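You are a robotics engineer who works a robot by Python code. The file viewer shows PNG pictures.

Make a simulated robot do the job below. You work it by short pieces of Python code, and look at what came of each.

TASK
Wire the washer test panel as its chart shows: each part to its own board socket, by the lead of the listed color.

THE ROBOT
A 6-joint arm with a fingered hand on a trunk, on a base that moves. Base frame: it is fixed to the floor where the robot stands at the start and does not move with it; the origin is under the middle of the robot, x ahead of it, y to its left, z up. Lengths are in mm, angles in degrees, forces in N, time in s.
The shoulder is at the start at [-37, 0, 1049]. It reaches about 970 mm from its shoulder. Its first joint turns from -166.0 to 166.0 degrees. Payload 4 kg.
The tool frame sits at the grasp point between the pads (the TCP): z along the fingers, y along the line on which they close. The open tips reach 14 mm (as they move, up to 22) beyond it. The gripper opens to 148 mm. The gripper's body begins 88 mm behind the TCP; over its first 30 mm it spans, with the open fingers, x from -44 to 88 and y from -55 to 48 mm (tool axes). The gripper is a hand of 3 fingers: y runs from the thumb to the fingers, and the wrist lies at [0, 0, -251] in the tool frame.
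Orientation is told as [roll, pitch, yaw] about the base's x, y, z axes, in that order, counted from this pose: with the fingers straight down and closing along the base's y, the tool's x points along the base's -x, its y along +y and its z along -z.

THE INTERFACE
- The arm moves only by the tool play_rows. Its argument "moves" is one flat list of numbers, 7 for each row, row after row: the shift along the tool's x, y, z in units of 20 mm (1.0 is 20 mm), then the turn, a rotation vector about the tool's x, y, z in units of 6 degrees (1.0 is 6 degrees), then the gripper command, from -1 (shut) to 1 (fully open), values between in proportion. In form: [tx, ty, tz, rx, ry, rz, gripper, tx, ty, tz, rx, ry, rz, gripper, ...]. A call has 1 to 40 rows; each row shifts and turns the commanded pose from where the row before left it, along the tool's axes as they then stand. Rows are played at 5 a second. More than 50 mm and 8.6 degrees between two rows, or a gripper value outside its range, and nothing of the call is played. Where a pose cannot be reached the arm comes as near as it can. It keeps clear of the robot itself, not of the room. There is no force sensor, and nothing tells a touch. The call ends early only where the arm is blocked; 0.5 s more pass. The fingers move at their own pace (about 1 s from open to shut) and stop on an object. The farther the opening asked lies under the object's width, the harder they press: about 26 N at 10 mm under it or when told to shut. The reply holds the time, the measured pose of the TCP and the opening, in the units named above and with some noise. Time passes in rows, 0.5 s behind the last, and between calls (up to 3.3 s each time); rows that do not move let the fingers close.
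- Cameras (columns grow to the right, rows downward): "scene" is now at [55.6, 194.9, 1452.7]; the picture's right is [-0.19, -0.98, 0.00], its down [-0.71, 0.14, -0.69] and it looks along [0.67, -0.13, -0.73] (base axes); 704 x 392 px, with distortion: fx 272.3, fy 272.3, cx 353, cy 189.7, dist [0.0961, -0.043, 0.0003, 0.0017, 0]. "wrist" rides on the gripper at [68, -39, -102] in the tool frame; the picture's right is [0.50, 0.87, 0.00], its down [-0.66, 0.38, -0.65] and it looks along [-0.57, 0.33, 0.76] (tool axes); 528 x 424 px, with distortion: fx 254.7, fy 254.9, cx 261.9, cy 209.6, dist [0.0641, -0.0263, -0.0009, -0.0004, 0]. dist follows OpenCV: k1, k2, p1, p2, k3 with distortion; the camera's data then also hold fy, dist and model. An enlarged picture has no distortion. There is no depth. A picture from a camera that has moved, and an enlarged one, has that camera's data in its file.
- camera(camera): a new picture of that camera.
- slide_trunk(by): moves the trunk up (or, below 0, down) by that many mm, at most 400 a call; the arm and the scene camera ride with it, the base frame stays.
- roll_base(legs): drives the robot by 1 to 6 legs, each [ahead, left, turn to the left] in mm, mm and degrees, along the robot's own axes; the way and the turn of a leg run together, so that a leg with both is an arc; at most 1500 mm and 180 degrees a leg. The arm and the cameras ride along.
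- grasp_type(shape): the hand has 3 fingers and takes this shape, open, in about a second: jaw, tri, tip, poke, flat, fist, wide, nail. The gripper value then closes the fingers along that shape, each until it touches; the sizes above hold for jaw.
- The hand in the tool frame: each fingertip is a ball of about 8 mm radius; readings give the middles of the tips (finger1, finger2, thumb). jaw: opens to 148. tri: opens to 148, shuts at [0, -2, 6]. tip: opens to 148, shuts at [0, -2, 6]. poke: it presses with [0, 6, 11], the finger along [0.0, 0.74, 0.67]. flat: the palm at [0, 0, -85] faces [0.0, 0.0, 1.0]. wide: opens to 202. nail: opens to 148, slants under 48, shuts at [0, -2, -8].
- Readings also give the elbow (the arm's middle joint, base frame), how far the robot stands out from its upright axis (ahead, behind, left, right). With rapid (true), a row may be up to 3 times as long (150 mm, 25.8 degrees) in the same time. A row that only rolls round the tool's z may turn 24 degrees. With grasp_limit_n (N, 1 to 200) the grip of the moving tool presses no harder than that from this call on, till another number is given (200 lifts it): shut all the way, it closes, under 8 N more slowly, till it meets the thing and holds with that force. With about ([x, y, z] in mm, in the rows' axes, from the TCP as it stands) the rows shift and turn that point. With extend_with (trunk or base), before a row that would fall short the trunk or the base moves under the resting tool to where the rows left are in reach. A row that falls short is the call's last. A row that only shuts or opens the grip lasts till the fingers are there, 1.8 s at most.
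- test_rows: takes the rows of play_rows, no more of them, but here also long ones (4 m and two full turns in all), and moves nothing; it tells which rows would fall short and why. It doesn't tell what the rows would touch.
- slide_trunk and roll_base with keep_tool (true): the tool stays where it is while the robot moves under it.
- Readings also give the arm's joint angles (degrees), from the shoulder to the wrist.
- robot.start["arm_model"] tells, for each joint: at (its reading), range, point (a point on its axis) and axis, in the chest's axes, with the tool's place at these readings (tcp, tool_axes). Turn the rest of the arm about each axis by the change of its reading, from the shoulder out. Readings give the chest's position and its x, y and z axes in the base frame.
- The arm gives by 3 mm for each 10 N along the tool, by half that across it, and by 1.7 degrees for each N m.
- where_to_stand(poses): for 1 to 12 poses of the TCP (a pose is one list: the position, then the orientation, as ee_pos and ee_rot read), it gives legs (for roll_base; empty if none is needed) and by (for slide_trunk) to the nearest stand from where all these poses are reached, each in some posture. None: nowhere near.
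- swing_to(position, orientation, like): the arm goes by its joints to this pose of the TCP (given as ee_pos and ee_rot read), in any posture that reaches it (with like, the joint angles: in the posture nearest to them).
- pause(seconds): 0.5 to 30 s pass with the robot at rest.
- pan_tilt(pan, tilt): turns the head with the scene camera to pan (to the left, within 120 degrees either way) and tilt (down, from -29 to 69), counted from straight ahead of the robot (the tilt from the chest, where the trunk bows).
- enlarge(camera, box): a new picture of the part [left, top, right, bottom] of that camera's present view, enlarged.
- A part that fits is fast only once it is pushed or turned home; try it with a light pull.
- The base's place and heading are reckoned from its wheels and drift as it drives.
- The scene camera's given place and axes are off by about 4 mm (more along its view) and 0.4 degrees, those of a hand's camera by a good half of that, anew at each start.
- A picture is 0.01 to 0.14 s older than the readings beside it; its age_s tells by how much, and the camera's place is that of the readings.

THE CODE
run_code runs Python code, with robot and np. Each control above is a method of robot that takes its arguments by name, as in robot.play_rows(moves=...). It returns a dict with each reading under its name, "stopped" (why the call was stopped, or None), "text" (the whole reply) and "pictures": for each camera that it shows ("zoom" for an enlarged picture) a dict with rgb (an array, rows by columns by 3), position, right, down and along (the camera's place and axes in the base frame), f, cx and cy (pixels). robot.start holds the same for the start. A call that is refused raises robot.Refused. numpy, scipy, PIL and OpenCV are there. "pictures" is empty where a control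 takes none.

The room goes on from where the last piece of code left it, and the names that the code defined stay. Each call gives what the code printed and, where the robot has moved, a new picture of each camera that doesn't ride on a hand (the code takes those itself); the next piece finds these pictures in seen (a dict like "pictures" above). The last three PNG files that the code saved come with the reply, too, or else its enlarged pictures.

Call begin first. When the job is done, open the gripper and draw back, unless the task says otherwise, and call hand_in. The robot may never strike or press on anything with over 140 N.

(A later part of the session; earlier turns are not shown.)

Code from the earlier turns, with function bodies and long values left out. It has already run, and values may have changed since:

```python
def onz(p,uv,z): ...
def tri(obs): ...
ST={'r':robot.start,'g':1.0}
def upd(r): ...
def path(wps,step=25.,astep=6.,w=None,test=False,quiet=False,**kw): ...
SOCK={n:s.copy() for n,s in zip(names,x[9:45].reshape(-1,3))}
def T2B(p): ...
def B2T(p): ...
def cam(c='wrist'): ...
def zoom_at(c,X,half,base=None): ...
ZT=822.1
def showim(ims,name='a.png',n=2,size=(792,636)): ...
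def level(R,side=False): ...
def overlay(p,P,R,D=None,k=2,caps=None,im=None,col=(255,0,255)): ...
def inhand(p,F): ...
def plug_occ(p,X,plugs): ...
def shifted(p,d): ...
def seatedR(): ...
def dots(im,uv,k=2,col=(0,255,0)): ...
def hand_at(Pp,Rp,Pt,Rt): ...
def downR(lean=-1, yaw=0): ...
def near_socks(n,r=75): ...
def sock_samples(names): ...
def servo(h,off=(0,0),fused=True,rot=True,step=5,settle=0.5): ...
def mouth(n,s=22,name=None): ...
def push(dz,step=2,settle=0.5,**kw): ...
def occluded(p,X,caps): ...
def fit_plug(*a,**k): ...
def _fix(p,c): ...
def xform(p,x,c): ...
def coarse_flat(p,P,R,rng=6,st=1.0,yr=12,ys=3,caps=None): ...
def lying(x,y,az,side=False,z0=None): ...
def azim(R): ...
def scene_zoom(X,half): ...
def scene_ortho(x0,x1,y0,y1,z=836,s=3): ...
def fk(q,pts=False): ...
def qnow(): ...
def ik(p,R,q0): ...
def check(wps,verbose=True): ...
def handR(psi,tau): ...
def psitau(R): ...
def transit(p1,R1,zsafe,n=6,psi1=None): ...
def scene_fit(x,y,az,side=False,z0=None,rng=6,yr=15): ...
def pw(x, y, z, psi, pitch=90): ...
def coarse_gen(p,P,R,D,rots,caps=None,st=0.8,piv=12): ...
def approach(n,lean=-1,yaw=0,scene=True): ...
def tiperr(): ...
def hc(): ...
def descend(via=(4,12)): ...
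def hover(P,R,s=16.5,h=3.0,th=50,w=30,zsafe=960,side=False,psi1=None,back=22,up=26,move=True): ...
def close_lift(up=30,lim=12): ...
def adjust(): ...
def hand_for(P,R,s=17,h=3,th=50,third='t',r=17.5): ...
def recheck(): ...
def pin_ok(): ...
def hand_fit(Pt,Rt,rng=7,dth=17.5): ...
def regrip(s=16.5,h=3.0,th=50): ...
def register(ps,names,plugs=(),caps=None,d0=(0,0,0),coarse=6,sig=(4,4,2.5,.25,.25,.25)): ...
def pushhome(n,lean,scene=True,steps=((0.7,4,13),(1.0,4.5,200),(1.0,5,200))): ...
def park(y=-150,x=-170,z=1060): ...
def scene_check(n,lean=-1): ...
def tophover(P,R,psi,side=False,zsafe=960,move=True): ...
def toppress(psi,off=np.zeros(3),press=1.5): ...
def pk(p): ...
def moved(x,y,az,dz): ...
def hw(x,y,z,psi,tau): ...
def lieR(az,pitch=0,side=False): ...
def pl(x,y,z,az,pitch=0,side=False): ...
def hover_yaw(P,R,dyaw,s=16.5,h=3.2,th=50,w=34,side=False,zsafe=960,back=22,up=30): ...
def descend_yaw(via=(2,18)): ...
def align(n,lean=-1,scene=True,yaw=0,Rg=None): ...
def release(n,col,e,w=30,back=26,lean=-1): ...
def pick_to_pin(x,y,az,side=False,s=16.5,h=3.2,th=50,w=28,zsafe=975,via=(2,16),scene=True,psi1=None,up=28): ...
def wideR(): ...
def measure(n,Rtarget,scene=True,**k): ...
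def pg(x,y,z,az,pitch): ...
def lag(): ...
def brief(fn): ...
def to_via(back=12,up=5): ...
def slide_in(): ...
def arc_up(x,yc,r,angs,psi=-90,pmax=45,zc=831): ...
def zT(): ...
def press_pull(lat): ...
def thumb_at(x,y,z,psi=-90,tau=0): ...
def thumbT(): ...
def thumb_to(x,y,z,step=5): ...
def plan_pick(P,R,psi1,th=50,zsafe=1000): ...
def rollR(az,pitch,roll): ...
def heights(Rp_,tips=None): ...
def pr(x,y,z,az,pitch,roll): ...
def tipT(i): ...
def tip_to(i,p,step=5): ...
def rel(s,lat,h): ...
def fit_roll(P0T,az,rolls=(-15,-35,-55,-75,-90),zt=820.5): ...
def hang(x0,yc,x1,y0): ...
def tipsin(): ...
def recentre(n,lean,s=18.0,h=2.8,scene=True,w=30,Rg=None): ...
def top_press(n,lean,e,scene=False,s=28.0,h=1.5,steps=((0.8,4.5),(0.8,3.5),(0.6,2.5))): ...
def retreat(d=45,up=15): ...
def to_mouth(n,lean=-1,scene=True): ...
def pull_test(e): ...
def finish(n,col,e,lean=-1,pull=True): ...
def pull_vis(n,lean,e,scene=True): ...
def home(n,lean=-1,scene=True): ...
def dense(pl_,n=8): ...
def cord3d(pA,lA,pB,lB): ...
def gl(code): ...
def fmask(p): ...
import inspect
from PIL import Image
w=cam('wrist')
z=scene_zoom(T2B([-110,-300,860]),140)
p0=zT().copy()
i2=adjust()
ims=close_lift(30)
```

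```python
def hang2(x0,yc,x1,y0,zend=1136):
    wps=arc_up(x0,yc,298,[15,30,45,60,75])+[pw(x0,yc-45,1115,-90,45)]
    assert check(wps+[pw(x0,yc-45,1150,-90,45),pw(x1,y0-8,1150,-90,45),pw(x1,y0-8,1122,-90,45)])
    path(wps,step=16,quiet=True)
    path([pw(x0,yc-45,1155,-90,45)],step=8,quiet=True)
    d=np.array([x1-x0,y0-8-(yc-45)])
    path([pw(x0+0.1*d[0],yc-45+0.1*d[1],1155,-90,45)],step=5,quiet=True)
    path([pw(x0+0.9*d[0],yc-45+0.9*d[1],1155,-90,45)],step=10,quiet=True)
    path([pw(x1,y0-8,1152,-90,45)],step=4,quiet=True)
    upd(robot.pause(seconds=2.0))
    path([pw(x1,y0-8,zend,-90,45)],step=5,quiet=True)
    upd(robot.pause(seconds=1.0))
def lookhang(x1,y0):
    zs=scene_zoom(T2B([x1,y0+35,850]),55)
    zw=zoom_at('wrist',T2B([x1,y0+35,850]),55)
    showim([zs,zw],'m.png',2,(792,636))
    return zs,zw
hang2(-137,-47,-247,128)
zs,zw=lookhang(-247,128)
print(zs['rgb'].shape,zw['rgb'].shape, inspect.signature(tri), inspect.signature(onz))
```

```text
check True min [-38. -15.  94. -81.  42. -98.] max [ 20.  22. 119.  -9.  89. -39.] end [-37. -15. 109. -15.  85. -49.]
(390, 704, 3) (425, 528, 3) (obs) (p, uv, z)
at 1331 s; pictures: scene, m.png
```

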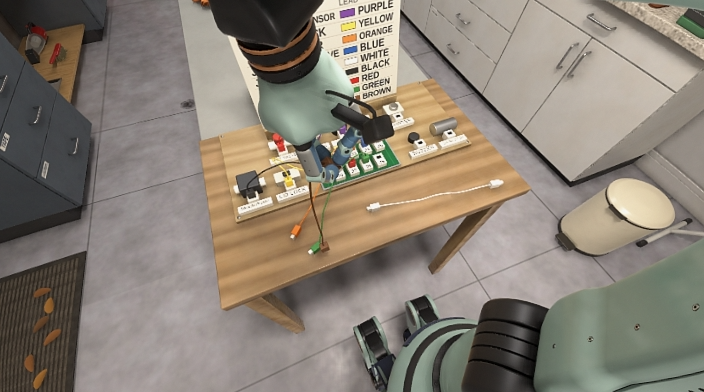

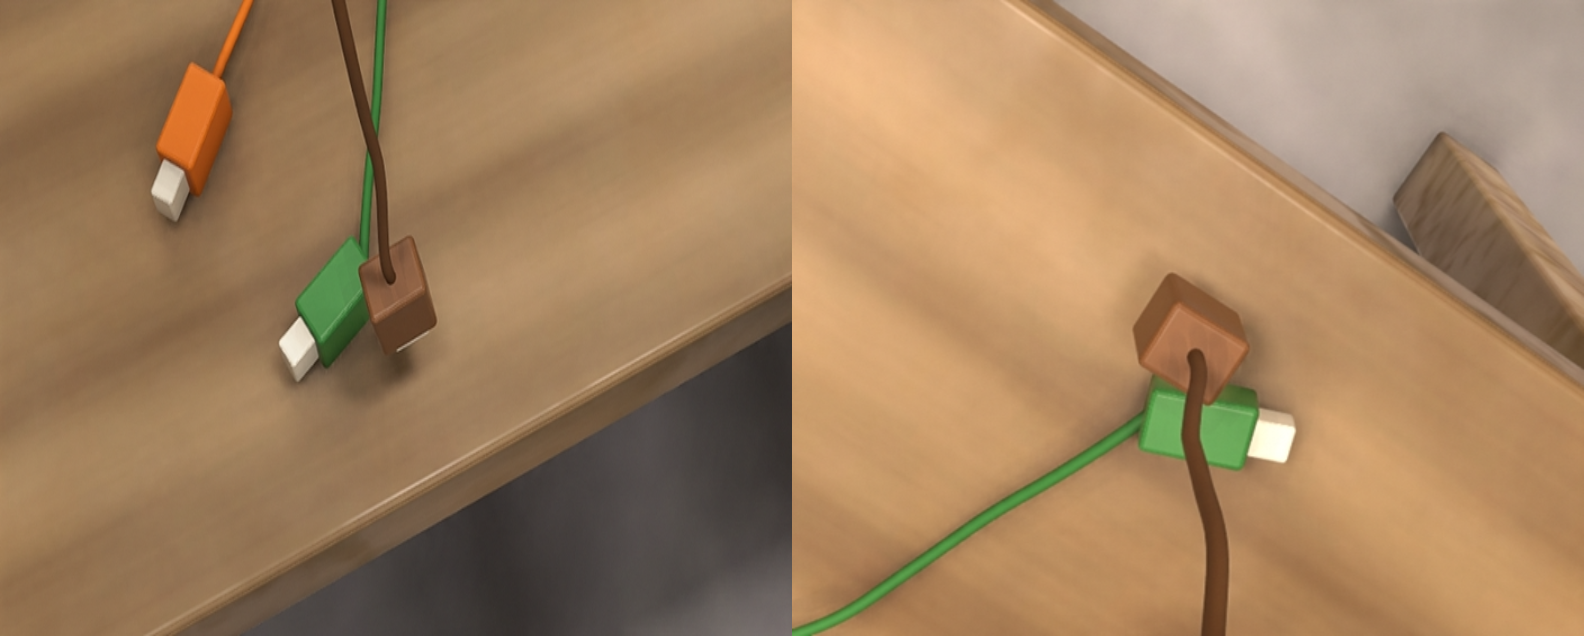

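```python
print(brief(tri))
def tri2(zs,a_,zw,b_):
    ua=(a_[0]*zs['rgb'].shape[1]/792,a_[1]*zs['rgb'].shape[0]/636)
    ub=((b_[0]-792)*zw['rgb'].shape[1]/792,b_[1]*zw['rgb'].shape[0]/636)
    return tri([(zs,ua),(zw,ub)])
r_=tri2(zs,(390,277),zw,(1196,355)); print(r_)
r2_=tri2(zs,(364,252),zw,(1142,421)); print(r2_)
for q_ in (r_,r2_):
    p_=q_[0] if isinstance(q_,tuple) else q_
    print(B2T(p_))
```

```text
np zeros (3, 3) () =>A; np zeros 3 () =>b; obs <get_iter> p uv <build_lis> <get_iter> <for_iter> <unpack_se> =>p, uv; ray p, uv () <list_appe> <jump_back> <end_for> =>rs; =>p; =>uv; rs <get_iter> <for_iter> <unpack_se> =>o, v; np eye 3 () np outer v, v () - =>M, A; M += =>A, b; M, o @ += =>b; <jump_back> <end_for> np linalg solve A, b () =>X; X, rs <get_iter> o v <build_lis> <get_iter> <for_iter> <unpack_se> =>o, v; np linalg norm np cross X, o - v () () <list_appe> <jump_back> <end_for> =>v; =>o; <build_tup> <return_va> =>uv; =>p; <reraise> =>v; =>o; <reraise>
(array([415.7, 340.9, 895.5]), [np.float64(0.6512555624857348), np.float64(0.651255562485769)])
(array([439.1, 347.3, 856. ]), [np.float64(0.7710384540450252), np.float64(0.7710384540449557)])
[-250.3  161.3  895.5]
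[-226.4  165.7  856. ]
at 1331 s; pictures: none, as the robot has not moved
```

```python
def uvw(zw,b_): return ((b_[0]-792)*zw['rgb'].shape[1]/792,b_[1]*zw['rgb'].shape[0]/636)
def uvs(zs,a_): return (a_[0]*zs['rgb'].shape[1]/792,a_[1]*zs['rgb'].shape[0]/636)
print('green',B2T(onz(zw,uvw(zw,(1142,421)),829)),B2T(onz(zs,uvs(zs,(364,252)),830.6)))
for z_ in (860,870,880,890):
    c=[B2T(onz(zw,uvw(zw,p),z_)) for p in ((1182,301),(1249,345),(1211,404),(1141,359))]
    print(z_,B2T(onz(zw,uvw(zw,(1196,355)),z_)),B2T(onz(zs,uvs(zs,(390,277)),z_)),[round(float(np.linalg.norm(c[i]-c[(i+1)%4])),1) for i in range(4)], (c[1]-c[0])[:2])
print('edge',B2T(onz(zw,uvw(zw,(1300,178)),820.3)),B2T(onz(zs,uvs(zs,(500,445)),822)))
```

```text
green [-219.7  170.3  829. ] [-216.7  164.6  830.6]
860 [-243.1  167.2  860. ] [-236.9  159.6  860. ] [16.3, 13.2, 17.2, 13.3] [-0.2 16.3]
870 [-245.   165.7  870. ] [-240.8  160.   870. ] [15.9, 12.9, 16.8, 13.0] [-0.2 15.9]
880 [-246.9  164.2  880. ] [-244.7  160.3  880. ] [15.5, 12.6, 16.4, 12.6] [-0.2 15.5]
890 [-248.8  162.6  890. ] [-248.6  160.7  890. ] [15.1, 12.2, 16.0, 12.3] [-0.2 15.1]
edge [-275.5  170.2  820.3] [-271.3  138.2  822. ]
at 1331 s; pictures: none, as the robot has not moved
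```

```python
x1=-254; y0=127; zt=1119
path([pw(x1,y0-8,1134,-90,45)],step=2,quiet=True); upd(robot.pause(seconds=1.5))
path([pw(x1,y0-8,zt,-90,45)],step=4,quiet=True); upd(robot.pause(seconds=0.6))
zs0=scene_zoom(T2B([x1,y0+25,840]),55)
lay=[(-50,-8),(-100,-22),(-140,-40),(-175,-62),(-212,-92),(-245,-130)]
wps=[pw(x1,y0+dy,zt+dz,-90,45) for dy,dz in lay]
assert check(wps)
path(wps[:2],step=10,quiet=True); upd(robot.pause(seconds=0.5))
zs1=scene_zoom(T2B([x1,y0+25,840]),55)
showim([zs0,zs1],'m.png',2,(792,440))
```

```text
check True min [-30. -23. 114. -15.  52. -96.] max [ 14. -17. 133. -10.  82. -55.] end [ 14. -17. 133. -10.  52. -96.]
at 1339 s; pictures: scene, m.png
```

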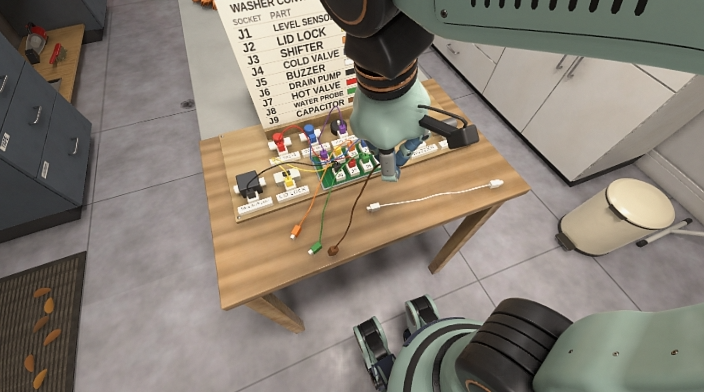

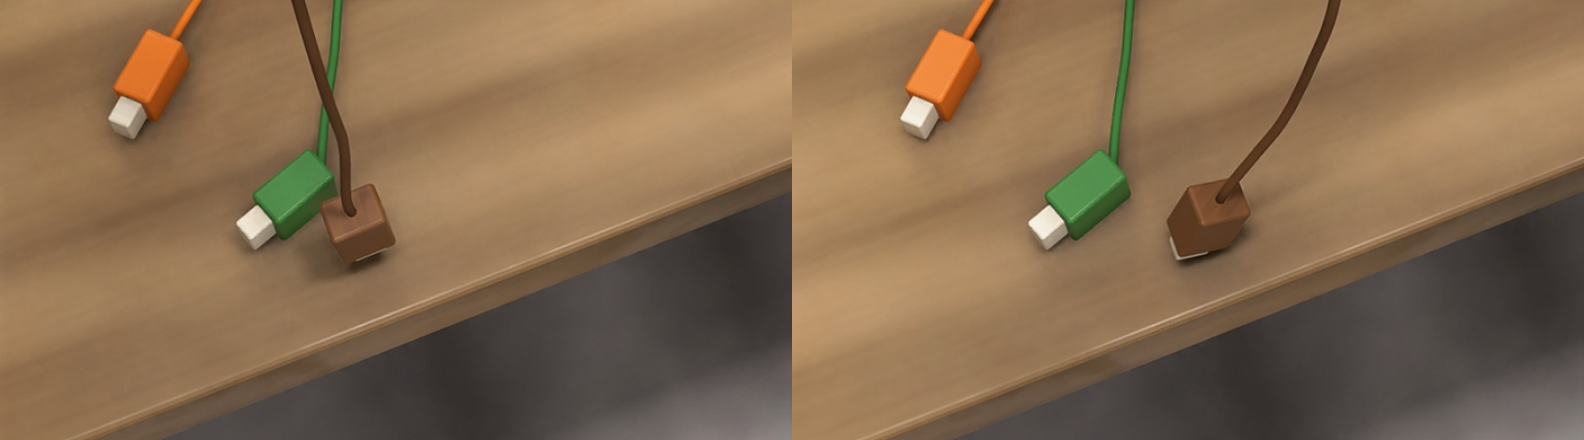

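```python
path(wps[2:],step=10,quiet=True); upd(robot.pause(seconds=0.6))
zs1=scene_zoom(T2B([x1,y0+10,835]),55)
P,R,im=scene_fit(-250,142,90,rng=14,yr=20)
showim([zs1,im],'m.png',2,(792,440))
```

```text
scene fit [-250.2  139.   830.7] 93.0 [0.58]
at 1344 s; pictures: scene, m.png
```

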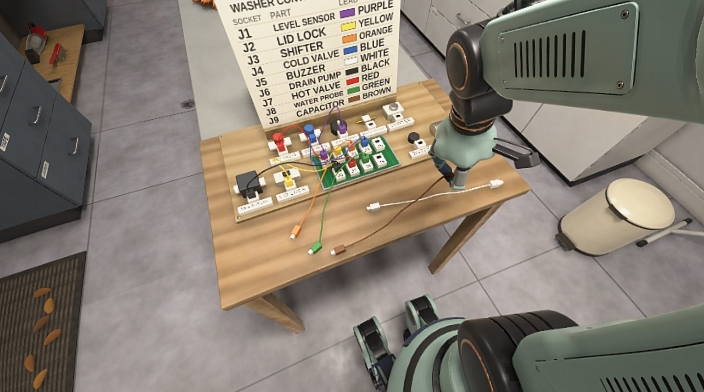

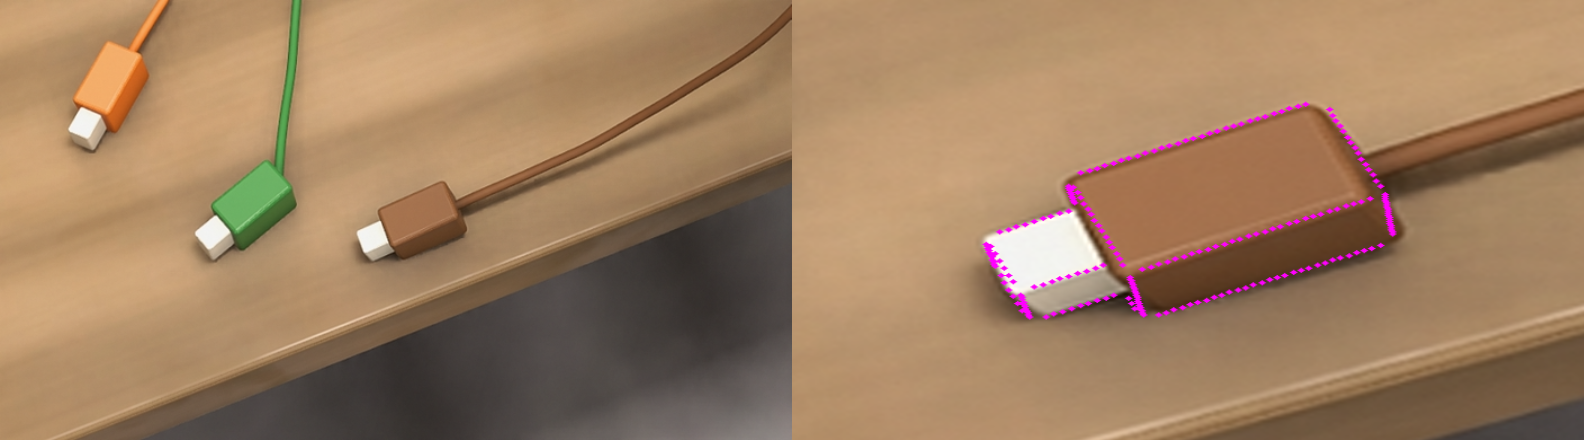

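```python
c=np.array([-249,115.5]); tgt=B2T(SOCK['J9'])[:2]
phi1=np.degrees(np.arctan2(tgt[0]-c[0],-(tgt[1]-c[1]))); r1=np.linalg.norm(tgt-c); print(phi1,r1)
wps=[]
for f,r_,z_,p_ in ((0.25,243,975,56),(0.5,252,955,68),(0.75,258,935,80),(1,r1,912,90)):
    ph=np.radians(phi1*f); wps.append(pw(c[0]+r_*np.sin(ph),c[1]-r_*np.cos(ph),z_,-90,p_))
wps.append(pw(tgt[0],tgt[1],888,-90,90))
assert check(wps)
path(wps,step=12,astep=4,quiet=True); upd(robot.pause(seconds=0.5))
ok=to_mouth('J9')
```

```text
48.29632584567086 262.3461155195898
check True min [  18.  -11.   96.   -2.   52. -134.] max [  26.   28.  128.   38.   70. -105.] end [  24.   28.   97.   38.   67. -134.]
in hand [-1.7 -0.4 21.4] theta 61.1 a [ 0.  -0.5  0.9] n [-1.  0.  0.] [0.81] [96] 
  tips in plug [[-18.3, -13.7, 3.1], [-18.4, 10.1, 3.7], [-13.8, -2.5, 14.5]]
wrist: reg [-1.   1.4  1.9] n98 inl0.97 | plug Pt [-1.7 -0.2 21.5] [0.71] [101] rel [-0.9  0.9 17.8] ang [ 0.1 -0.5 -0.6]
   scene: reg [ 5.5 -2.4 -2.1] n38 inl0.79 | [0.73, 0.59] [98, 131] toward cam 0.99 rel [-1.3  0.3 18.4] ang [ 0.8 -1.7  0.4]
wrist: reg [0.1 1.9 1.2] n64 inl0.94 | plug Pt [-1.7 -0.3 21.4] [0.69] [108] rel [-0.   0.4 11.3] ang [-0.2  0.4 -0.5]
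   scene: reg [ 5.6 -2.7 -2.1] n28 inl1.00 | [0.51, 0.65] [101, 126] toward cam 0.82 rel [-0.4 -0.1 11.8] ang [ 1.3 -1.5 -2.5]
aligned [-0.1  0.1  2.9]
align True
wrist: reg [-0.   1.1  1.1] n57 inl0.93 | plug Pt [-2.   0.2 21.5] [0.72] [76] rel [1.1 1.3 7.6] ang [ 1.1 -1.5  0. ]
   scene: reg [ 5.8 -2.8 -2. ] n17 inl0.88 | [0.7, 0.59] [73, 123] toward cam 1.73 rel [0.3 0.2 8.7] ang [ 1.8 -3.7 -1.2]
   hand-cmd [0.5 0.5 0.4] tips [[11.8, 5.2, 3.6], [-12.0, 5.7, 3.8], [0.1, -6.5, 2.3]]
   tips in plug [[-18.5, -13.6, 3.3], [-18.0, 10.2, 3.9], [-13.9, -2.6, 14.8]]
tip [ 0.9  0.5 -0.1]
at 1354 s; pictures: scene, a.png, m.png
```

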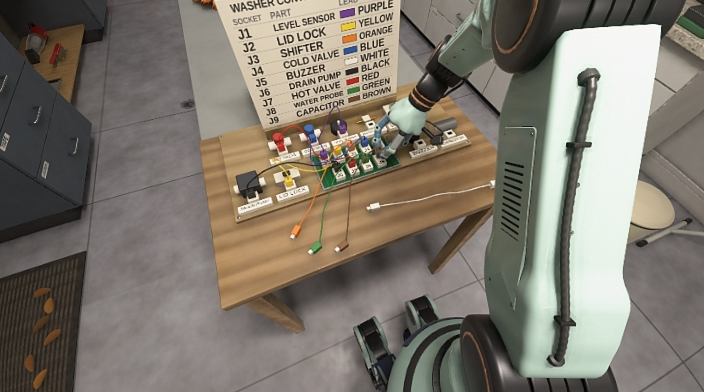

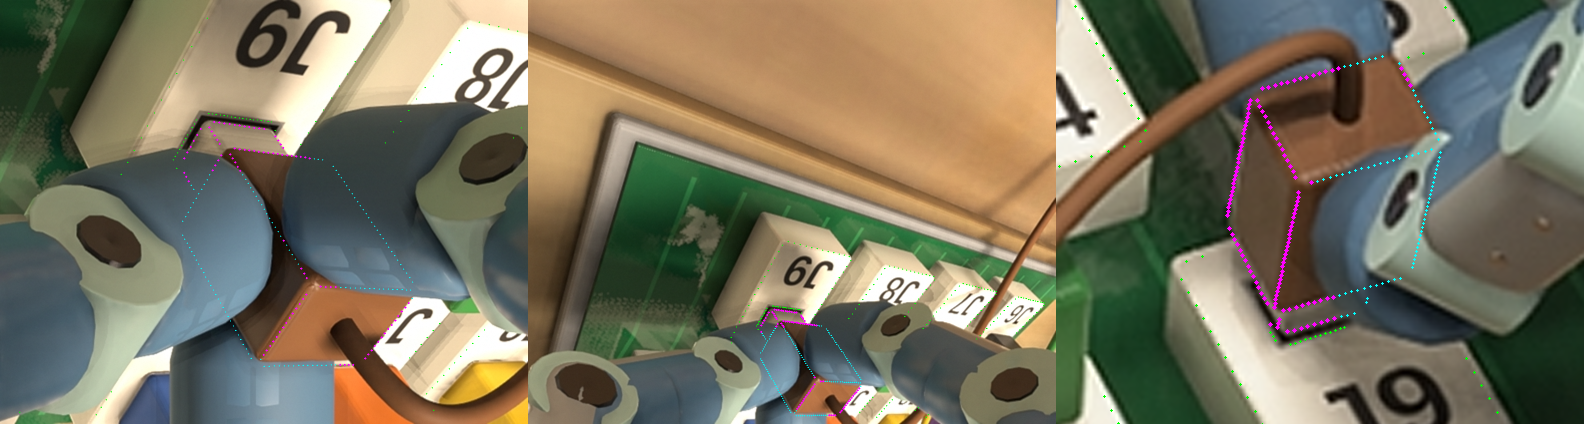

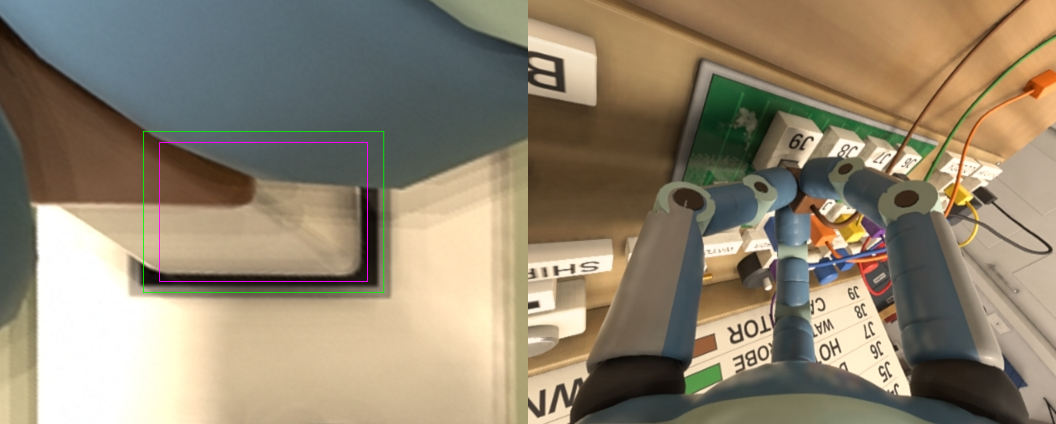

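```python
e=home('J9')
```

```text
wrist: reg [-0.4  1.3 -0. ] n52 inl0.87 | plug Pt [-2.5  1.  21.4] [0.79] [67] rel [1.4 2.1 5.5] ang [ 1.1 -3.5  0.4]
   scene: reg [ 5.8 -2.8 -2. ] n10 inl1.00 | [0.68, 0.7] [72, 120] toward cam 2.28 rel [0.4 0.4 6.7] ang [-0.5 -4.  -2.1]
   hand-cmd [ 0.3 -0.4  2.7] tips [[11.8, 5.2, 3.6], [-12.8, 8.1, 3.9], [0.1, -6.5, 2.3]]
wrist: reg [-0.6 -0.4  2.3] n11 inl0.64 | plug Pt [-2.   1.5 20.7] [0.78] [63] rel [0.7 2.6 3.2] ang [ 2.7 -3.5  1. ]
   scene: reg [ 5.8 -2.9 -2. ] n0 inl0.00 | [0.71, 0.49] [68, 119] toward cam 1.42 rel [-0.5  1.8  3.8] ang [ 3.1 -1.5  1.3]
   hand-cmd [ 0.1 -1.5  4.1] tips [[11.1, 5.0, 4.1], [-11.9, 6.0, 2.8], [0.1, -5.3, 0.3]]
wrist: reg [-0.3  1.2  2.5] n0 inl0.00 | plug Pt [-2.   1.3 20.9] [0.9] [42] rel [0.2 2.6 0.3] ang [ 2.1 -2.4  0.3]
   scene: reg [ 5.7 -2.9 -2. ] n0 inl0.00 | [0.8, 0.52] [60, 111] toward cam 2.12 rel [-0.1  0.6  1.5] ang [-1.7 -4.2  0.2]
   hand-cmd [-0.4 -3.2  5.9] tips [[10.9, 5.3, 4.3], [-11.9, 6.0, 2.8], [0.1, -5.3, 0.3]]
   tips in plug [[-17.0, -12.5, 3.1], [-17.9, 10.3, 4.5], [-15.5, -2.4, 15.0]]
wrist: reg [1.9 0.9 1.6] n16 inl0.50 | plug Pt [-2.5  1.5 20.4] [0.74] [62] rel [3.9 1.7 0.4] ang [ 2.4 -2.8  1.7]
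   scene: reg [ 5.9 -2.9 -2. ] n6 inl0.00 | [0.53, 0.37] [62, 121] toward cam 1.41 rel [3.2 0.7 1.1] ang [ 1.1 -2.9  1.5]
   hand-cmd [ 2.8 -5.6  8. ] tips [[9.9, 4.0, 2.9], [-12.3, 4.7, 3.2], [0.1, -5.3, 0.3]]
at 1360 s; pictures: scene, a.png
```

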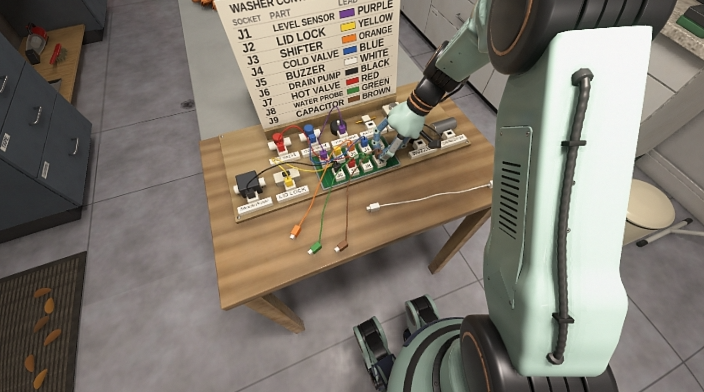

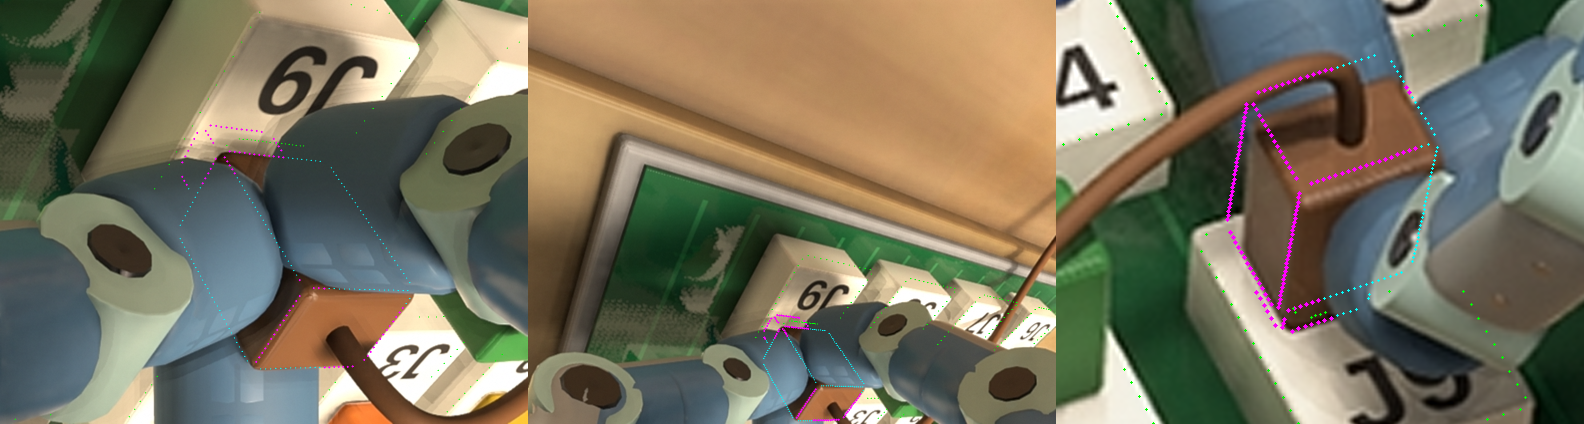

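```python
measure('J9',downR(-1),True,2.5,show=False); e=hc()
e=pull_vis('J9',-1,e)
```

```text
Traceback (most recent call last):
  File "code258", line 1, in <module>
    measure('J9',downR(-1),True,2.5,show=False); e=hc()
    ~~~~~~~^^^^^^^^^^^^^^^^^^^^^^^^^^^^^^^^^^^^
TypeError: measure() takes from 2 to 3 positional arguments but 4 were given
at 1360 s; pictures: none, as the robot has not moved
```

```python
measure('J9',downR(-1),True,coarse=2.5,show=False); e=hc()
e=pull_vis('J9',-1,e)
```

```text
wrist: reg [-0.8  2.1  1. ] n1 inl0.00 | plug Pt [-2.3  1.9 20.9] [0.83] [48] rel [ 1.   3.5 -0.5] ang [ 3.2 -1.3  1.4]
   scene: reg [ 5.8 -2.9 -2. ] n0 inl0.00 | [0.78, 0.47] [63, 117] toward cam 3.45 rel [-0.2  0.7  1.3] ang [-0.1 -2.8  0.2]
   hand-cmd [ 0.1 -4.3  7.3] tips [[9.9, 4.0, 2.9], [-12.3, 4.7, 3.2], [0.1, -5.3, 0.3]]
wrist: reg [-0.   0.5  2.9] n10 inl0.80 | plug Pt [-2.   3.3 20.7] [0.55] [47] rel [1.1 4.6 2.5] ang [ 8.  -3.1  2.7]
   scene: reg [ 5.7 -2.9 -2. ] n0 inl0.00 | [0.43, 0.42] [61, 107] toward cam 3.56 rel [-0.9  2.5  4.7] ang [ 8.8 -2.7  0.7]
   hand-cmd [ 0.5 -0.1 -1.3] tips [[10.7, 3.6, 3.2], [-12.3, 4.7, 3.2], [0.1, -5.3, 0.3]]
wrist: reg [-0.8  0.4  3.6] n17 inl0.82 | plug Pt [-1.2  4.5 21.8] [0.53] [60] rel [-0.   5.5  3.5] ang [10.6 -2.8  1.1]
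   scene: reg [ 5.8 -2.3 -2. ] n0 inl0.00 | [0.49, 0.38] [57, 101] toward cam 3.22 rel [-1.6  3.6  5.6] ang [11.6 -1.9 -0.8]
   hand-cmd [ 0.  -0.8 -1.4] tips [[10.7, 3.6, 3.2], [-12.3, 4.7, 3.2], [0.2, -5.6, 1.0]]
wrist: reg [-1.6  0.1  3.1] n9 inl0.89 | plug Pt [-1.8  4.  21.1] [0.37] [59] rel [0.6 4.4 1.6] ang [ 3.7 -4.1  3.1]
   scene: reg [ 5.8 -2.8 -2. ] n0 inl0.00 | [0.45, 0.41] [69, 116] toward cam 1.93 rel [-1.   3.6  2.7] ang [ 5.9 -3.1  3.2]
   hand-cmd [ 0.2 -5.4  8.7] tips [[10.6, 3.4, 2.9], [-12.7, 5.4, 2.7], [-0.1, -4.9, -0.1]]
at 1365 s; pictures: scene, a.png
```

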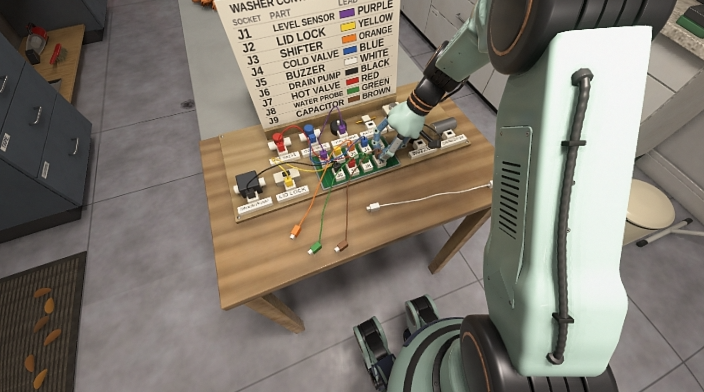

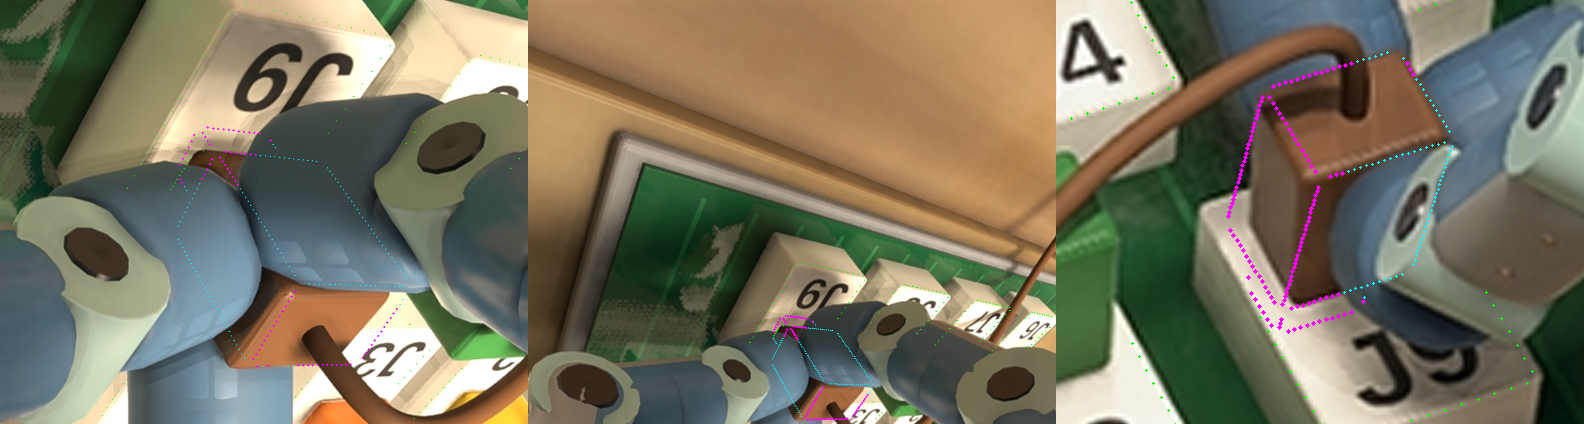

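```python
w1,w2=finish('J9','brown',e,pull=False)
showim([w1,w2],'m.png',2,(792,636))
```

```text
at 1371 s; pictures: scene, m.png
```

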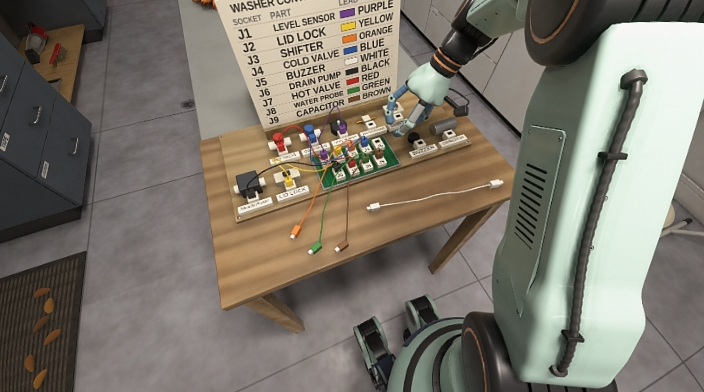

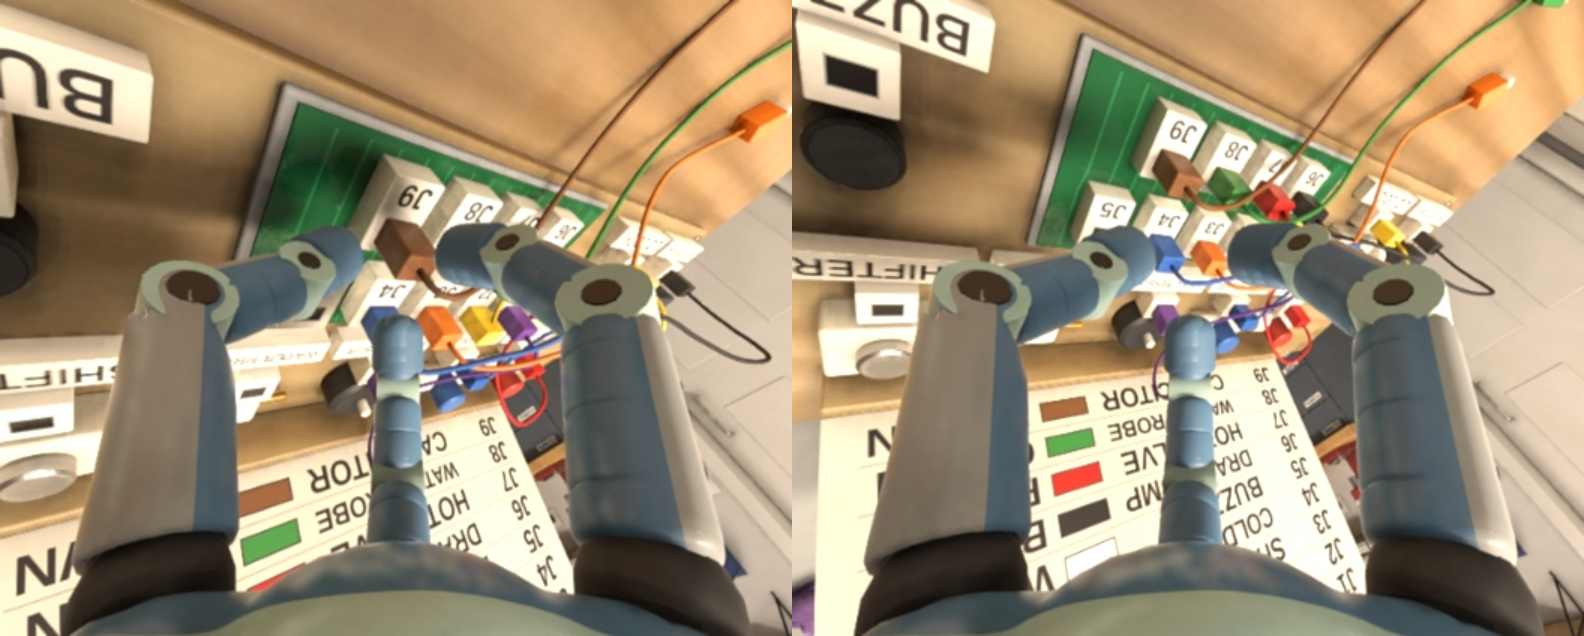

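```python
park(y=-200,x=-150)
i0=scene_check('J9',-1)
ims=[i0]
for nm,(x,y,az) in dict(b=(-245,133,105),wi=(-177,19,84),wo=(-231,-321,-97)).items():
    P,R,im=scene_fit(x,y,az,rng=10,yr=20)
    ims.append(im)
showim(ims,'m.png',4,(396,300))
Image.fromarray(scene_ortho(-290,150,-400,330,ZT+5,2)).save('o.png')
```

```text
seated J9 [ 0.   0.5 -0. ] ang [ 0.3 -1.  -0.1] [0.94]
scene fit [-246.3  128.3  830.5] 106.3 [0.73]
scene fit [-177.2   18.7  830.6] 84.0 [0.79]
scene fit [-231.2 -321.   830.5] -99.1 [0.58]
at 1373 s; pictures: scene, m.png, o.png
```

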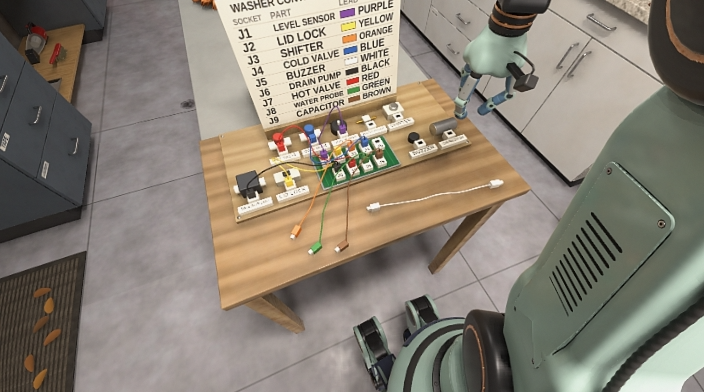

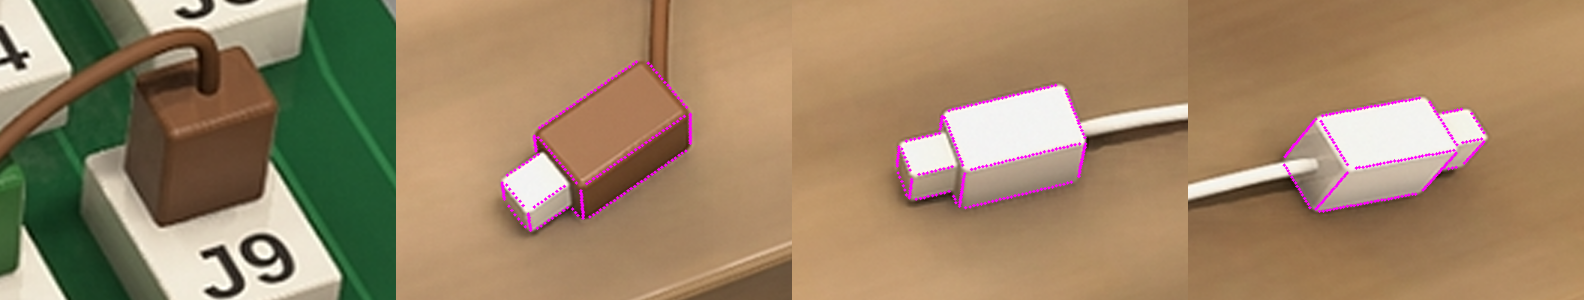

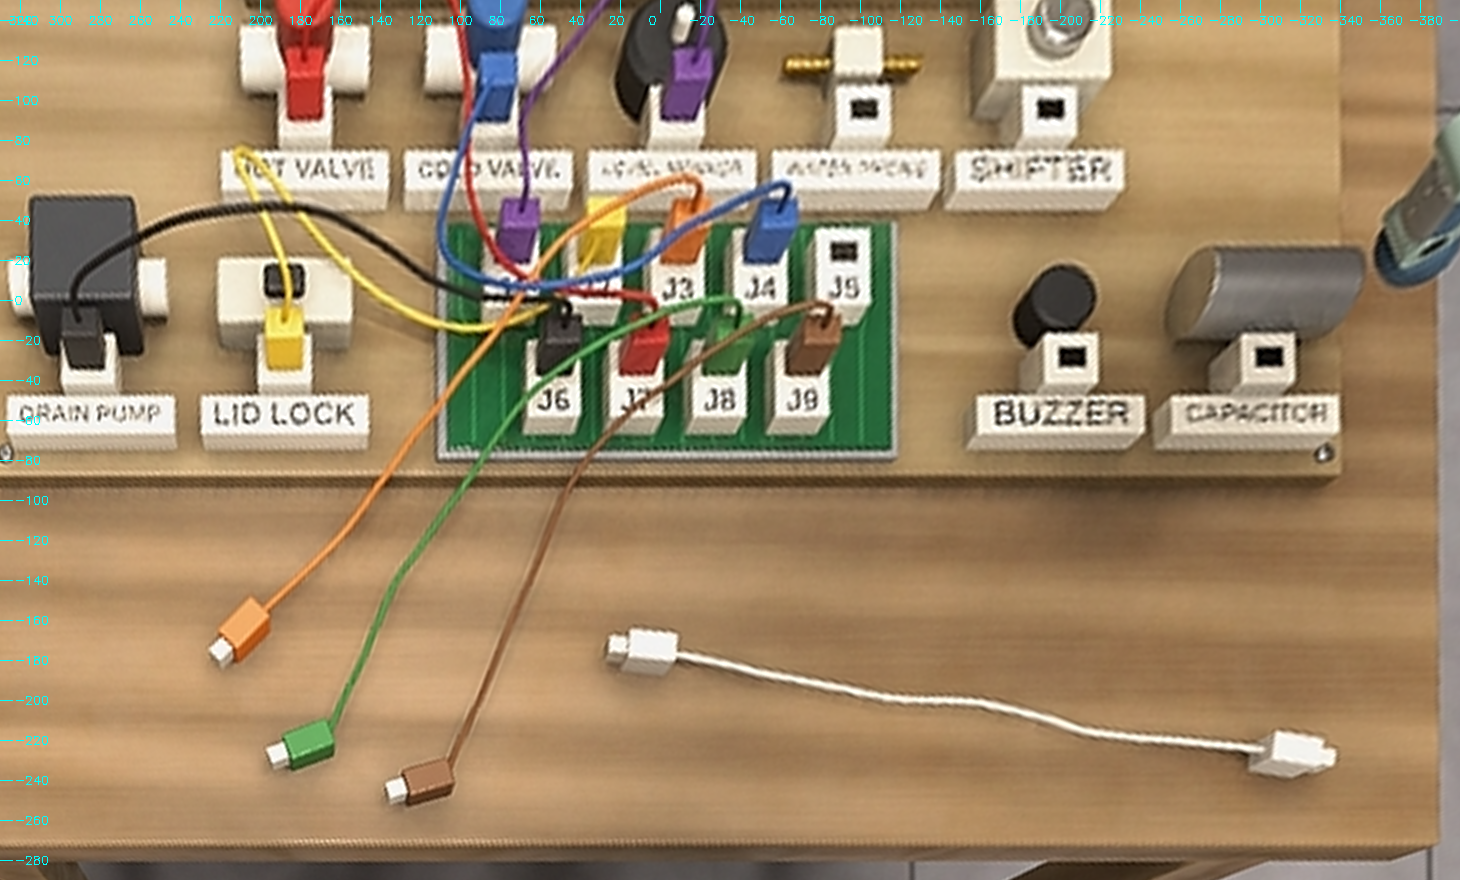

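```python
ok,ims=pick_to_pin(-231,-321,-97,s=17.5,h=2.8,th=50,w=26,zsafe=1040,via=(4,12))
print(ok, lag())
showim(ims,'m.png',3,(528,424))
```

```text
scene fit [-231.2 -321.   830.5] -99.1 [0.58]
hover fit [-233.  -323.6  828.6] -99.4 [0.7] [142] vs prior [-1.8 -2.6 -2. ] tips [[18.1, 11.2, 6.2], [-18.5, 10.2, 6.5], [0.6, -20.8, 6.4]]
HOVER FIT POOR
False [ 0.4 -3.1  0.9]
at 1380 s; pictures: scene, m.png
```

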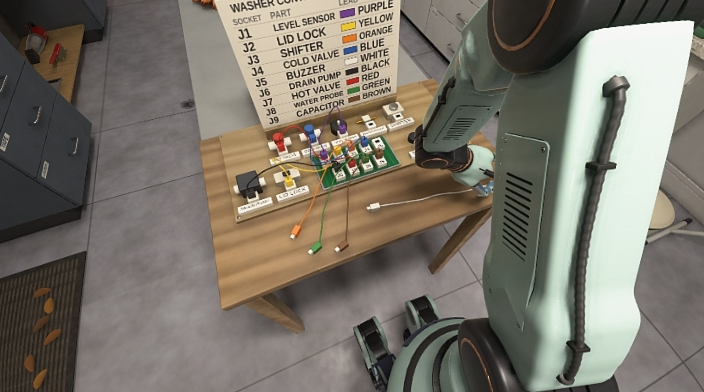

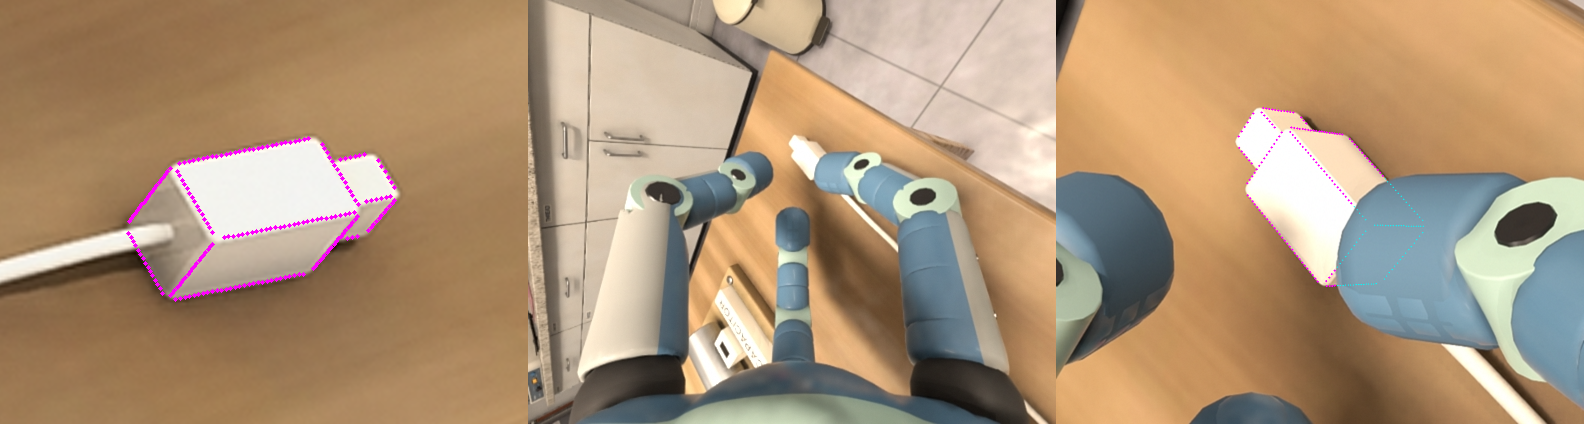

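```python
i2=descend(via=(4,12))
print(pin_ok(),lag())
showim(i2,'m.png',2,(792,636))
```

```text
pinch point in plug (a,n,up) [-18.2   0.4   4.5] [0.71] tips [[18.1, 11.2, 6.2], [-18.5, 10.2, 6.5], [0.6, -20.8, 6.4]]
False [0.2 1.  1.2]
at 1382 s; pictures: scene, m.png
```

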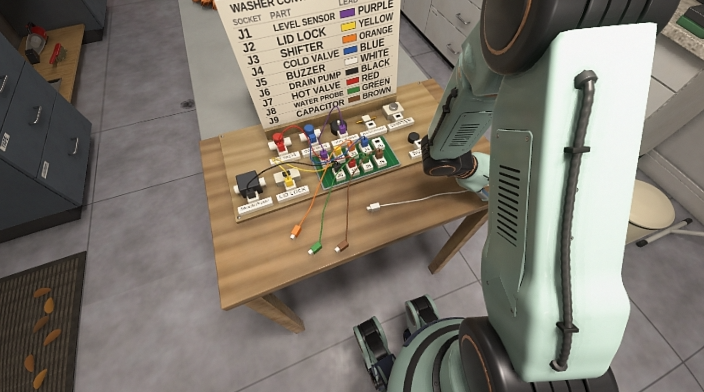

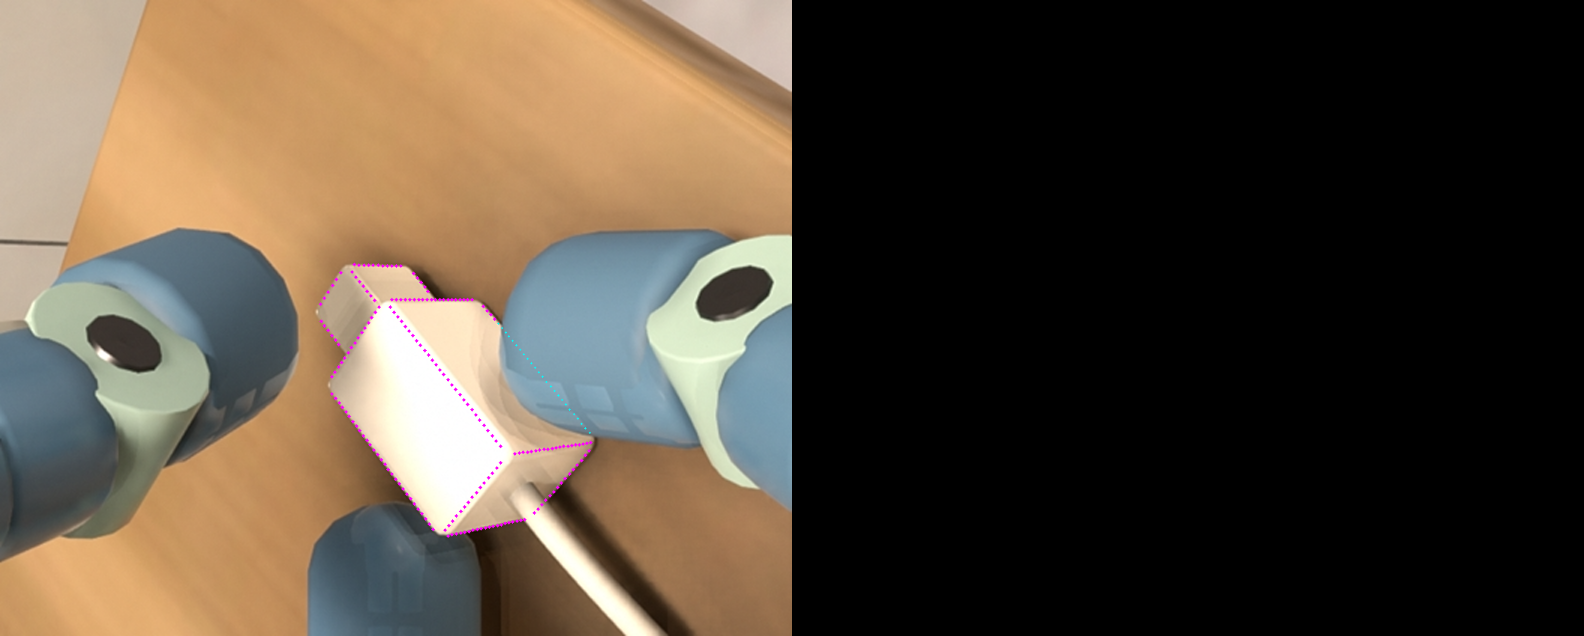

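```python
i2=adjust()
print(pin_ok(),lag(),zT())
if pin_ok():
    i2=i2+close_lift(30)
showim(i2,'m.png',2,(792,636))
```

```text
pinch point in plug (a,n,up) [-17.3   0.2   2.6] [0.76] tips [[18.1, 11.2, 6.2], [-18.5, 10.2, 6.5], [0.6, -20.8, 6.4]]
True [-0.7  0.5  2.1] [-232.9 -307.2  842.3]
closed 12.5 [[12.0, 5.4, 4.9], [-11.9, 5.3, 5.1], [-0.1, -9.3, 2.9]]
in hand [-1.5 -1.2 21.8] theta 54.8 a [ 0.  -0.6  0.8] n [-1.  0.  0.] [0.93] [116] 
  tips in plug [[-17.9, -14.4, 4.6], [-16.8, 10.4, 3.7], [-11.0, -1.7, 16.9]]
at 1389 s; pictures: scene, m.png
```

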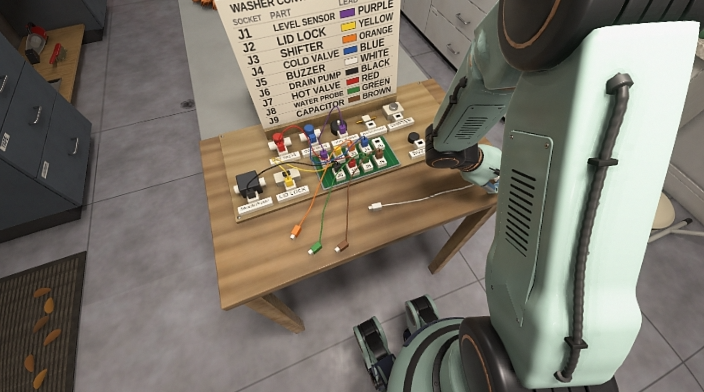

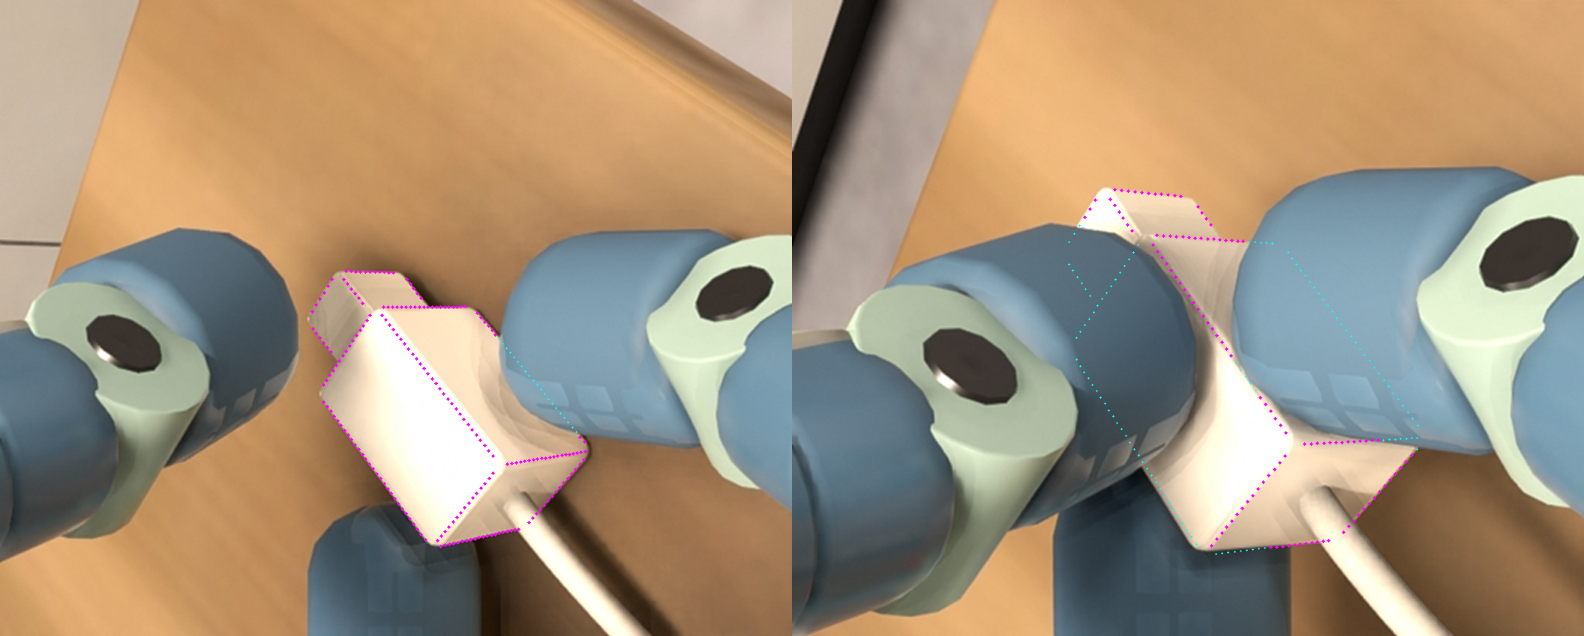

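```python
yc=-10; xc=-181; x1=-253; y0=37
wps=[pw(xc-50*np.cos(np.radians(a_)),yc-294*np.cos(np.radians(a_)),831+298*np.sin(np.radians(a_)),-90-9*np.cos(np.radians(a_)),45*a_/75) for a_ in (15,30,45,60,75)]+[pw(xc,yc-45,1115,-90,45)]
assert check(wps+[pw(xc,yc-45,1155,-90,45),pw(x1,y0-8,1155,-90,45),pw(x1,y0-8,1115,-90,45)])
path(wps,step=16,quiet=True)
path([pw(xc,yc-45,1155,-90,45)],step=8,quiet=True)
d=np.array([x1-xc,y0-8-(yc-45)])
path([pw(xc+0.15*d[0],yc-45+0.15*d[1],1155,-90,45)],step=4,quiet=True)
path([pw(xc+0.85*d[0],yc-45+0.85*d[1],1155,-90,45)],step=8,quiet=True)
path([pw(x1,y0-8,1152,-90,45)],step=4,quiet=True)
upd(robot.pause(seconds=2.0))
path([pw(x1,y0-8,1134,-90,45)],step=5,quiet=True)
upd(robot.pause(seconds=1.0))
zs,zw=lookhang(x1,y0)
```

```text
check True min [-20. -23. 101. -77.  45. -93.] max [ 18.  16. 133.  -9.  87. -30.] end [-19. -23. 116. -13.  80. -69.]
at 1407 s; pictures: scene, m.png
```

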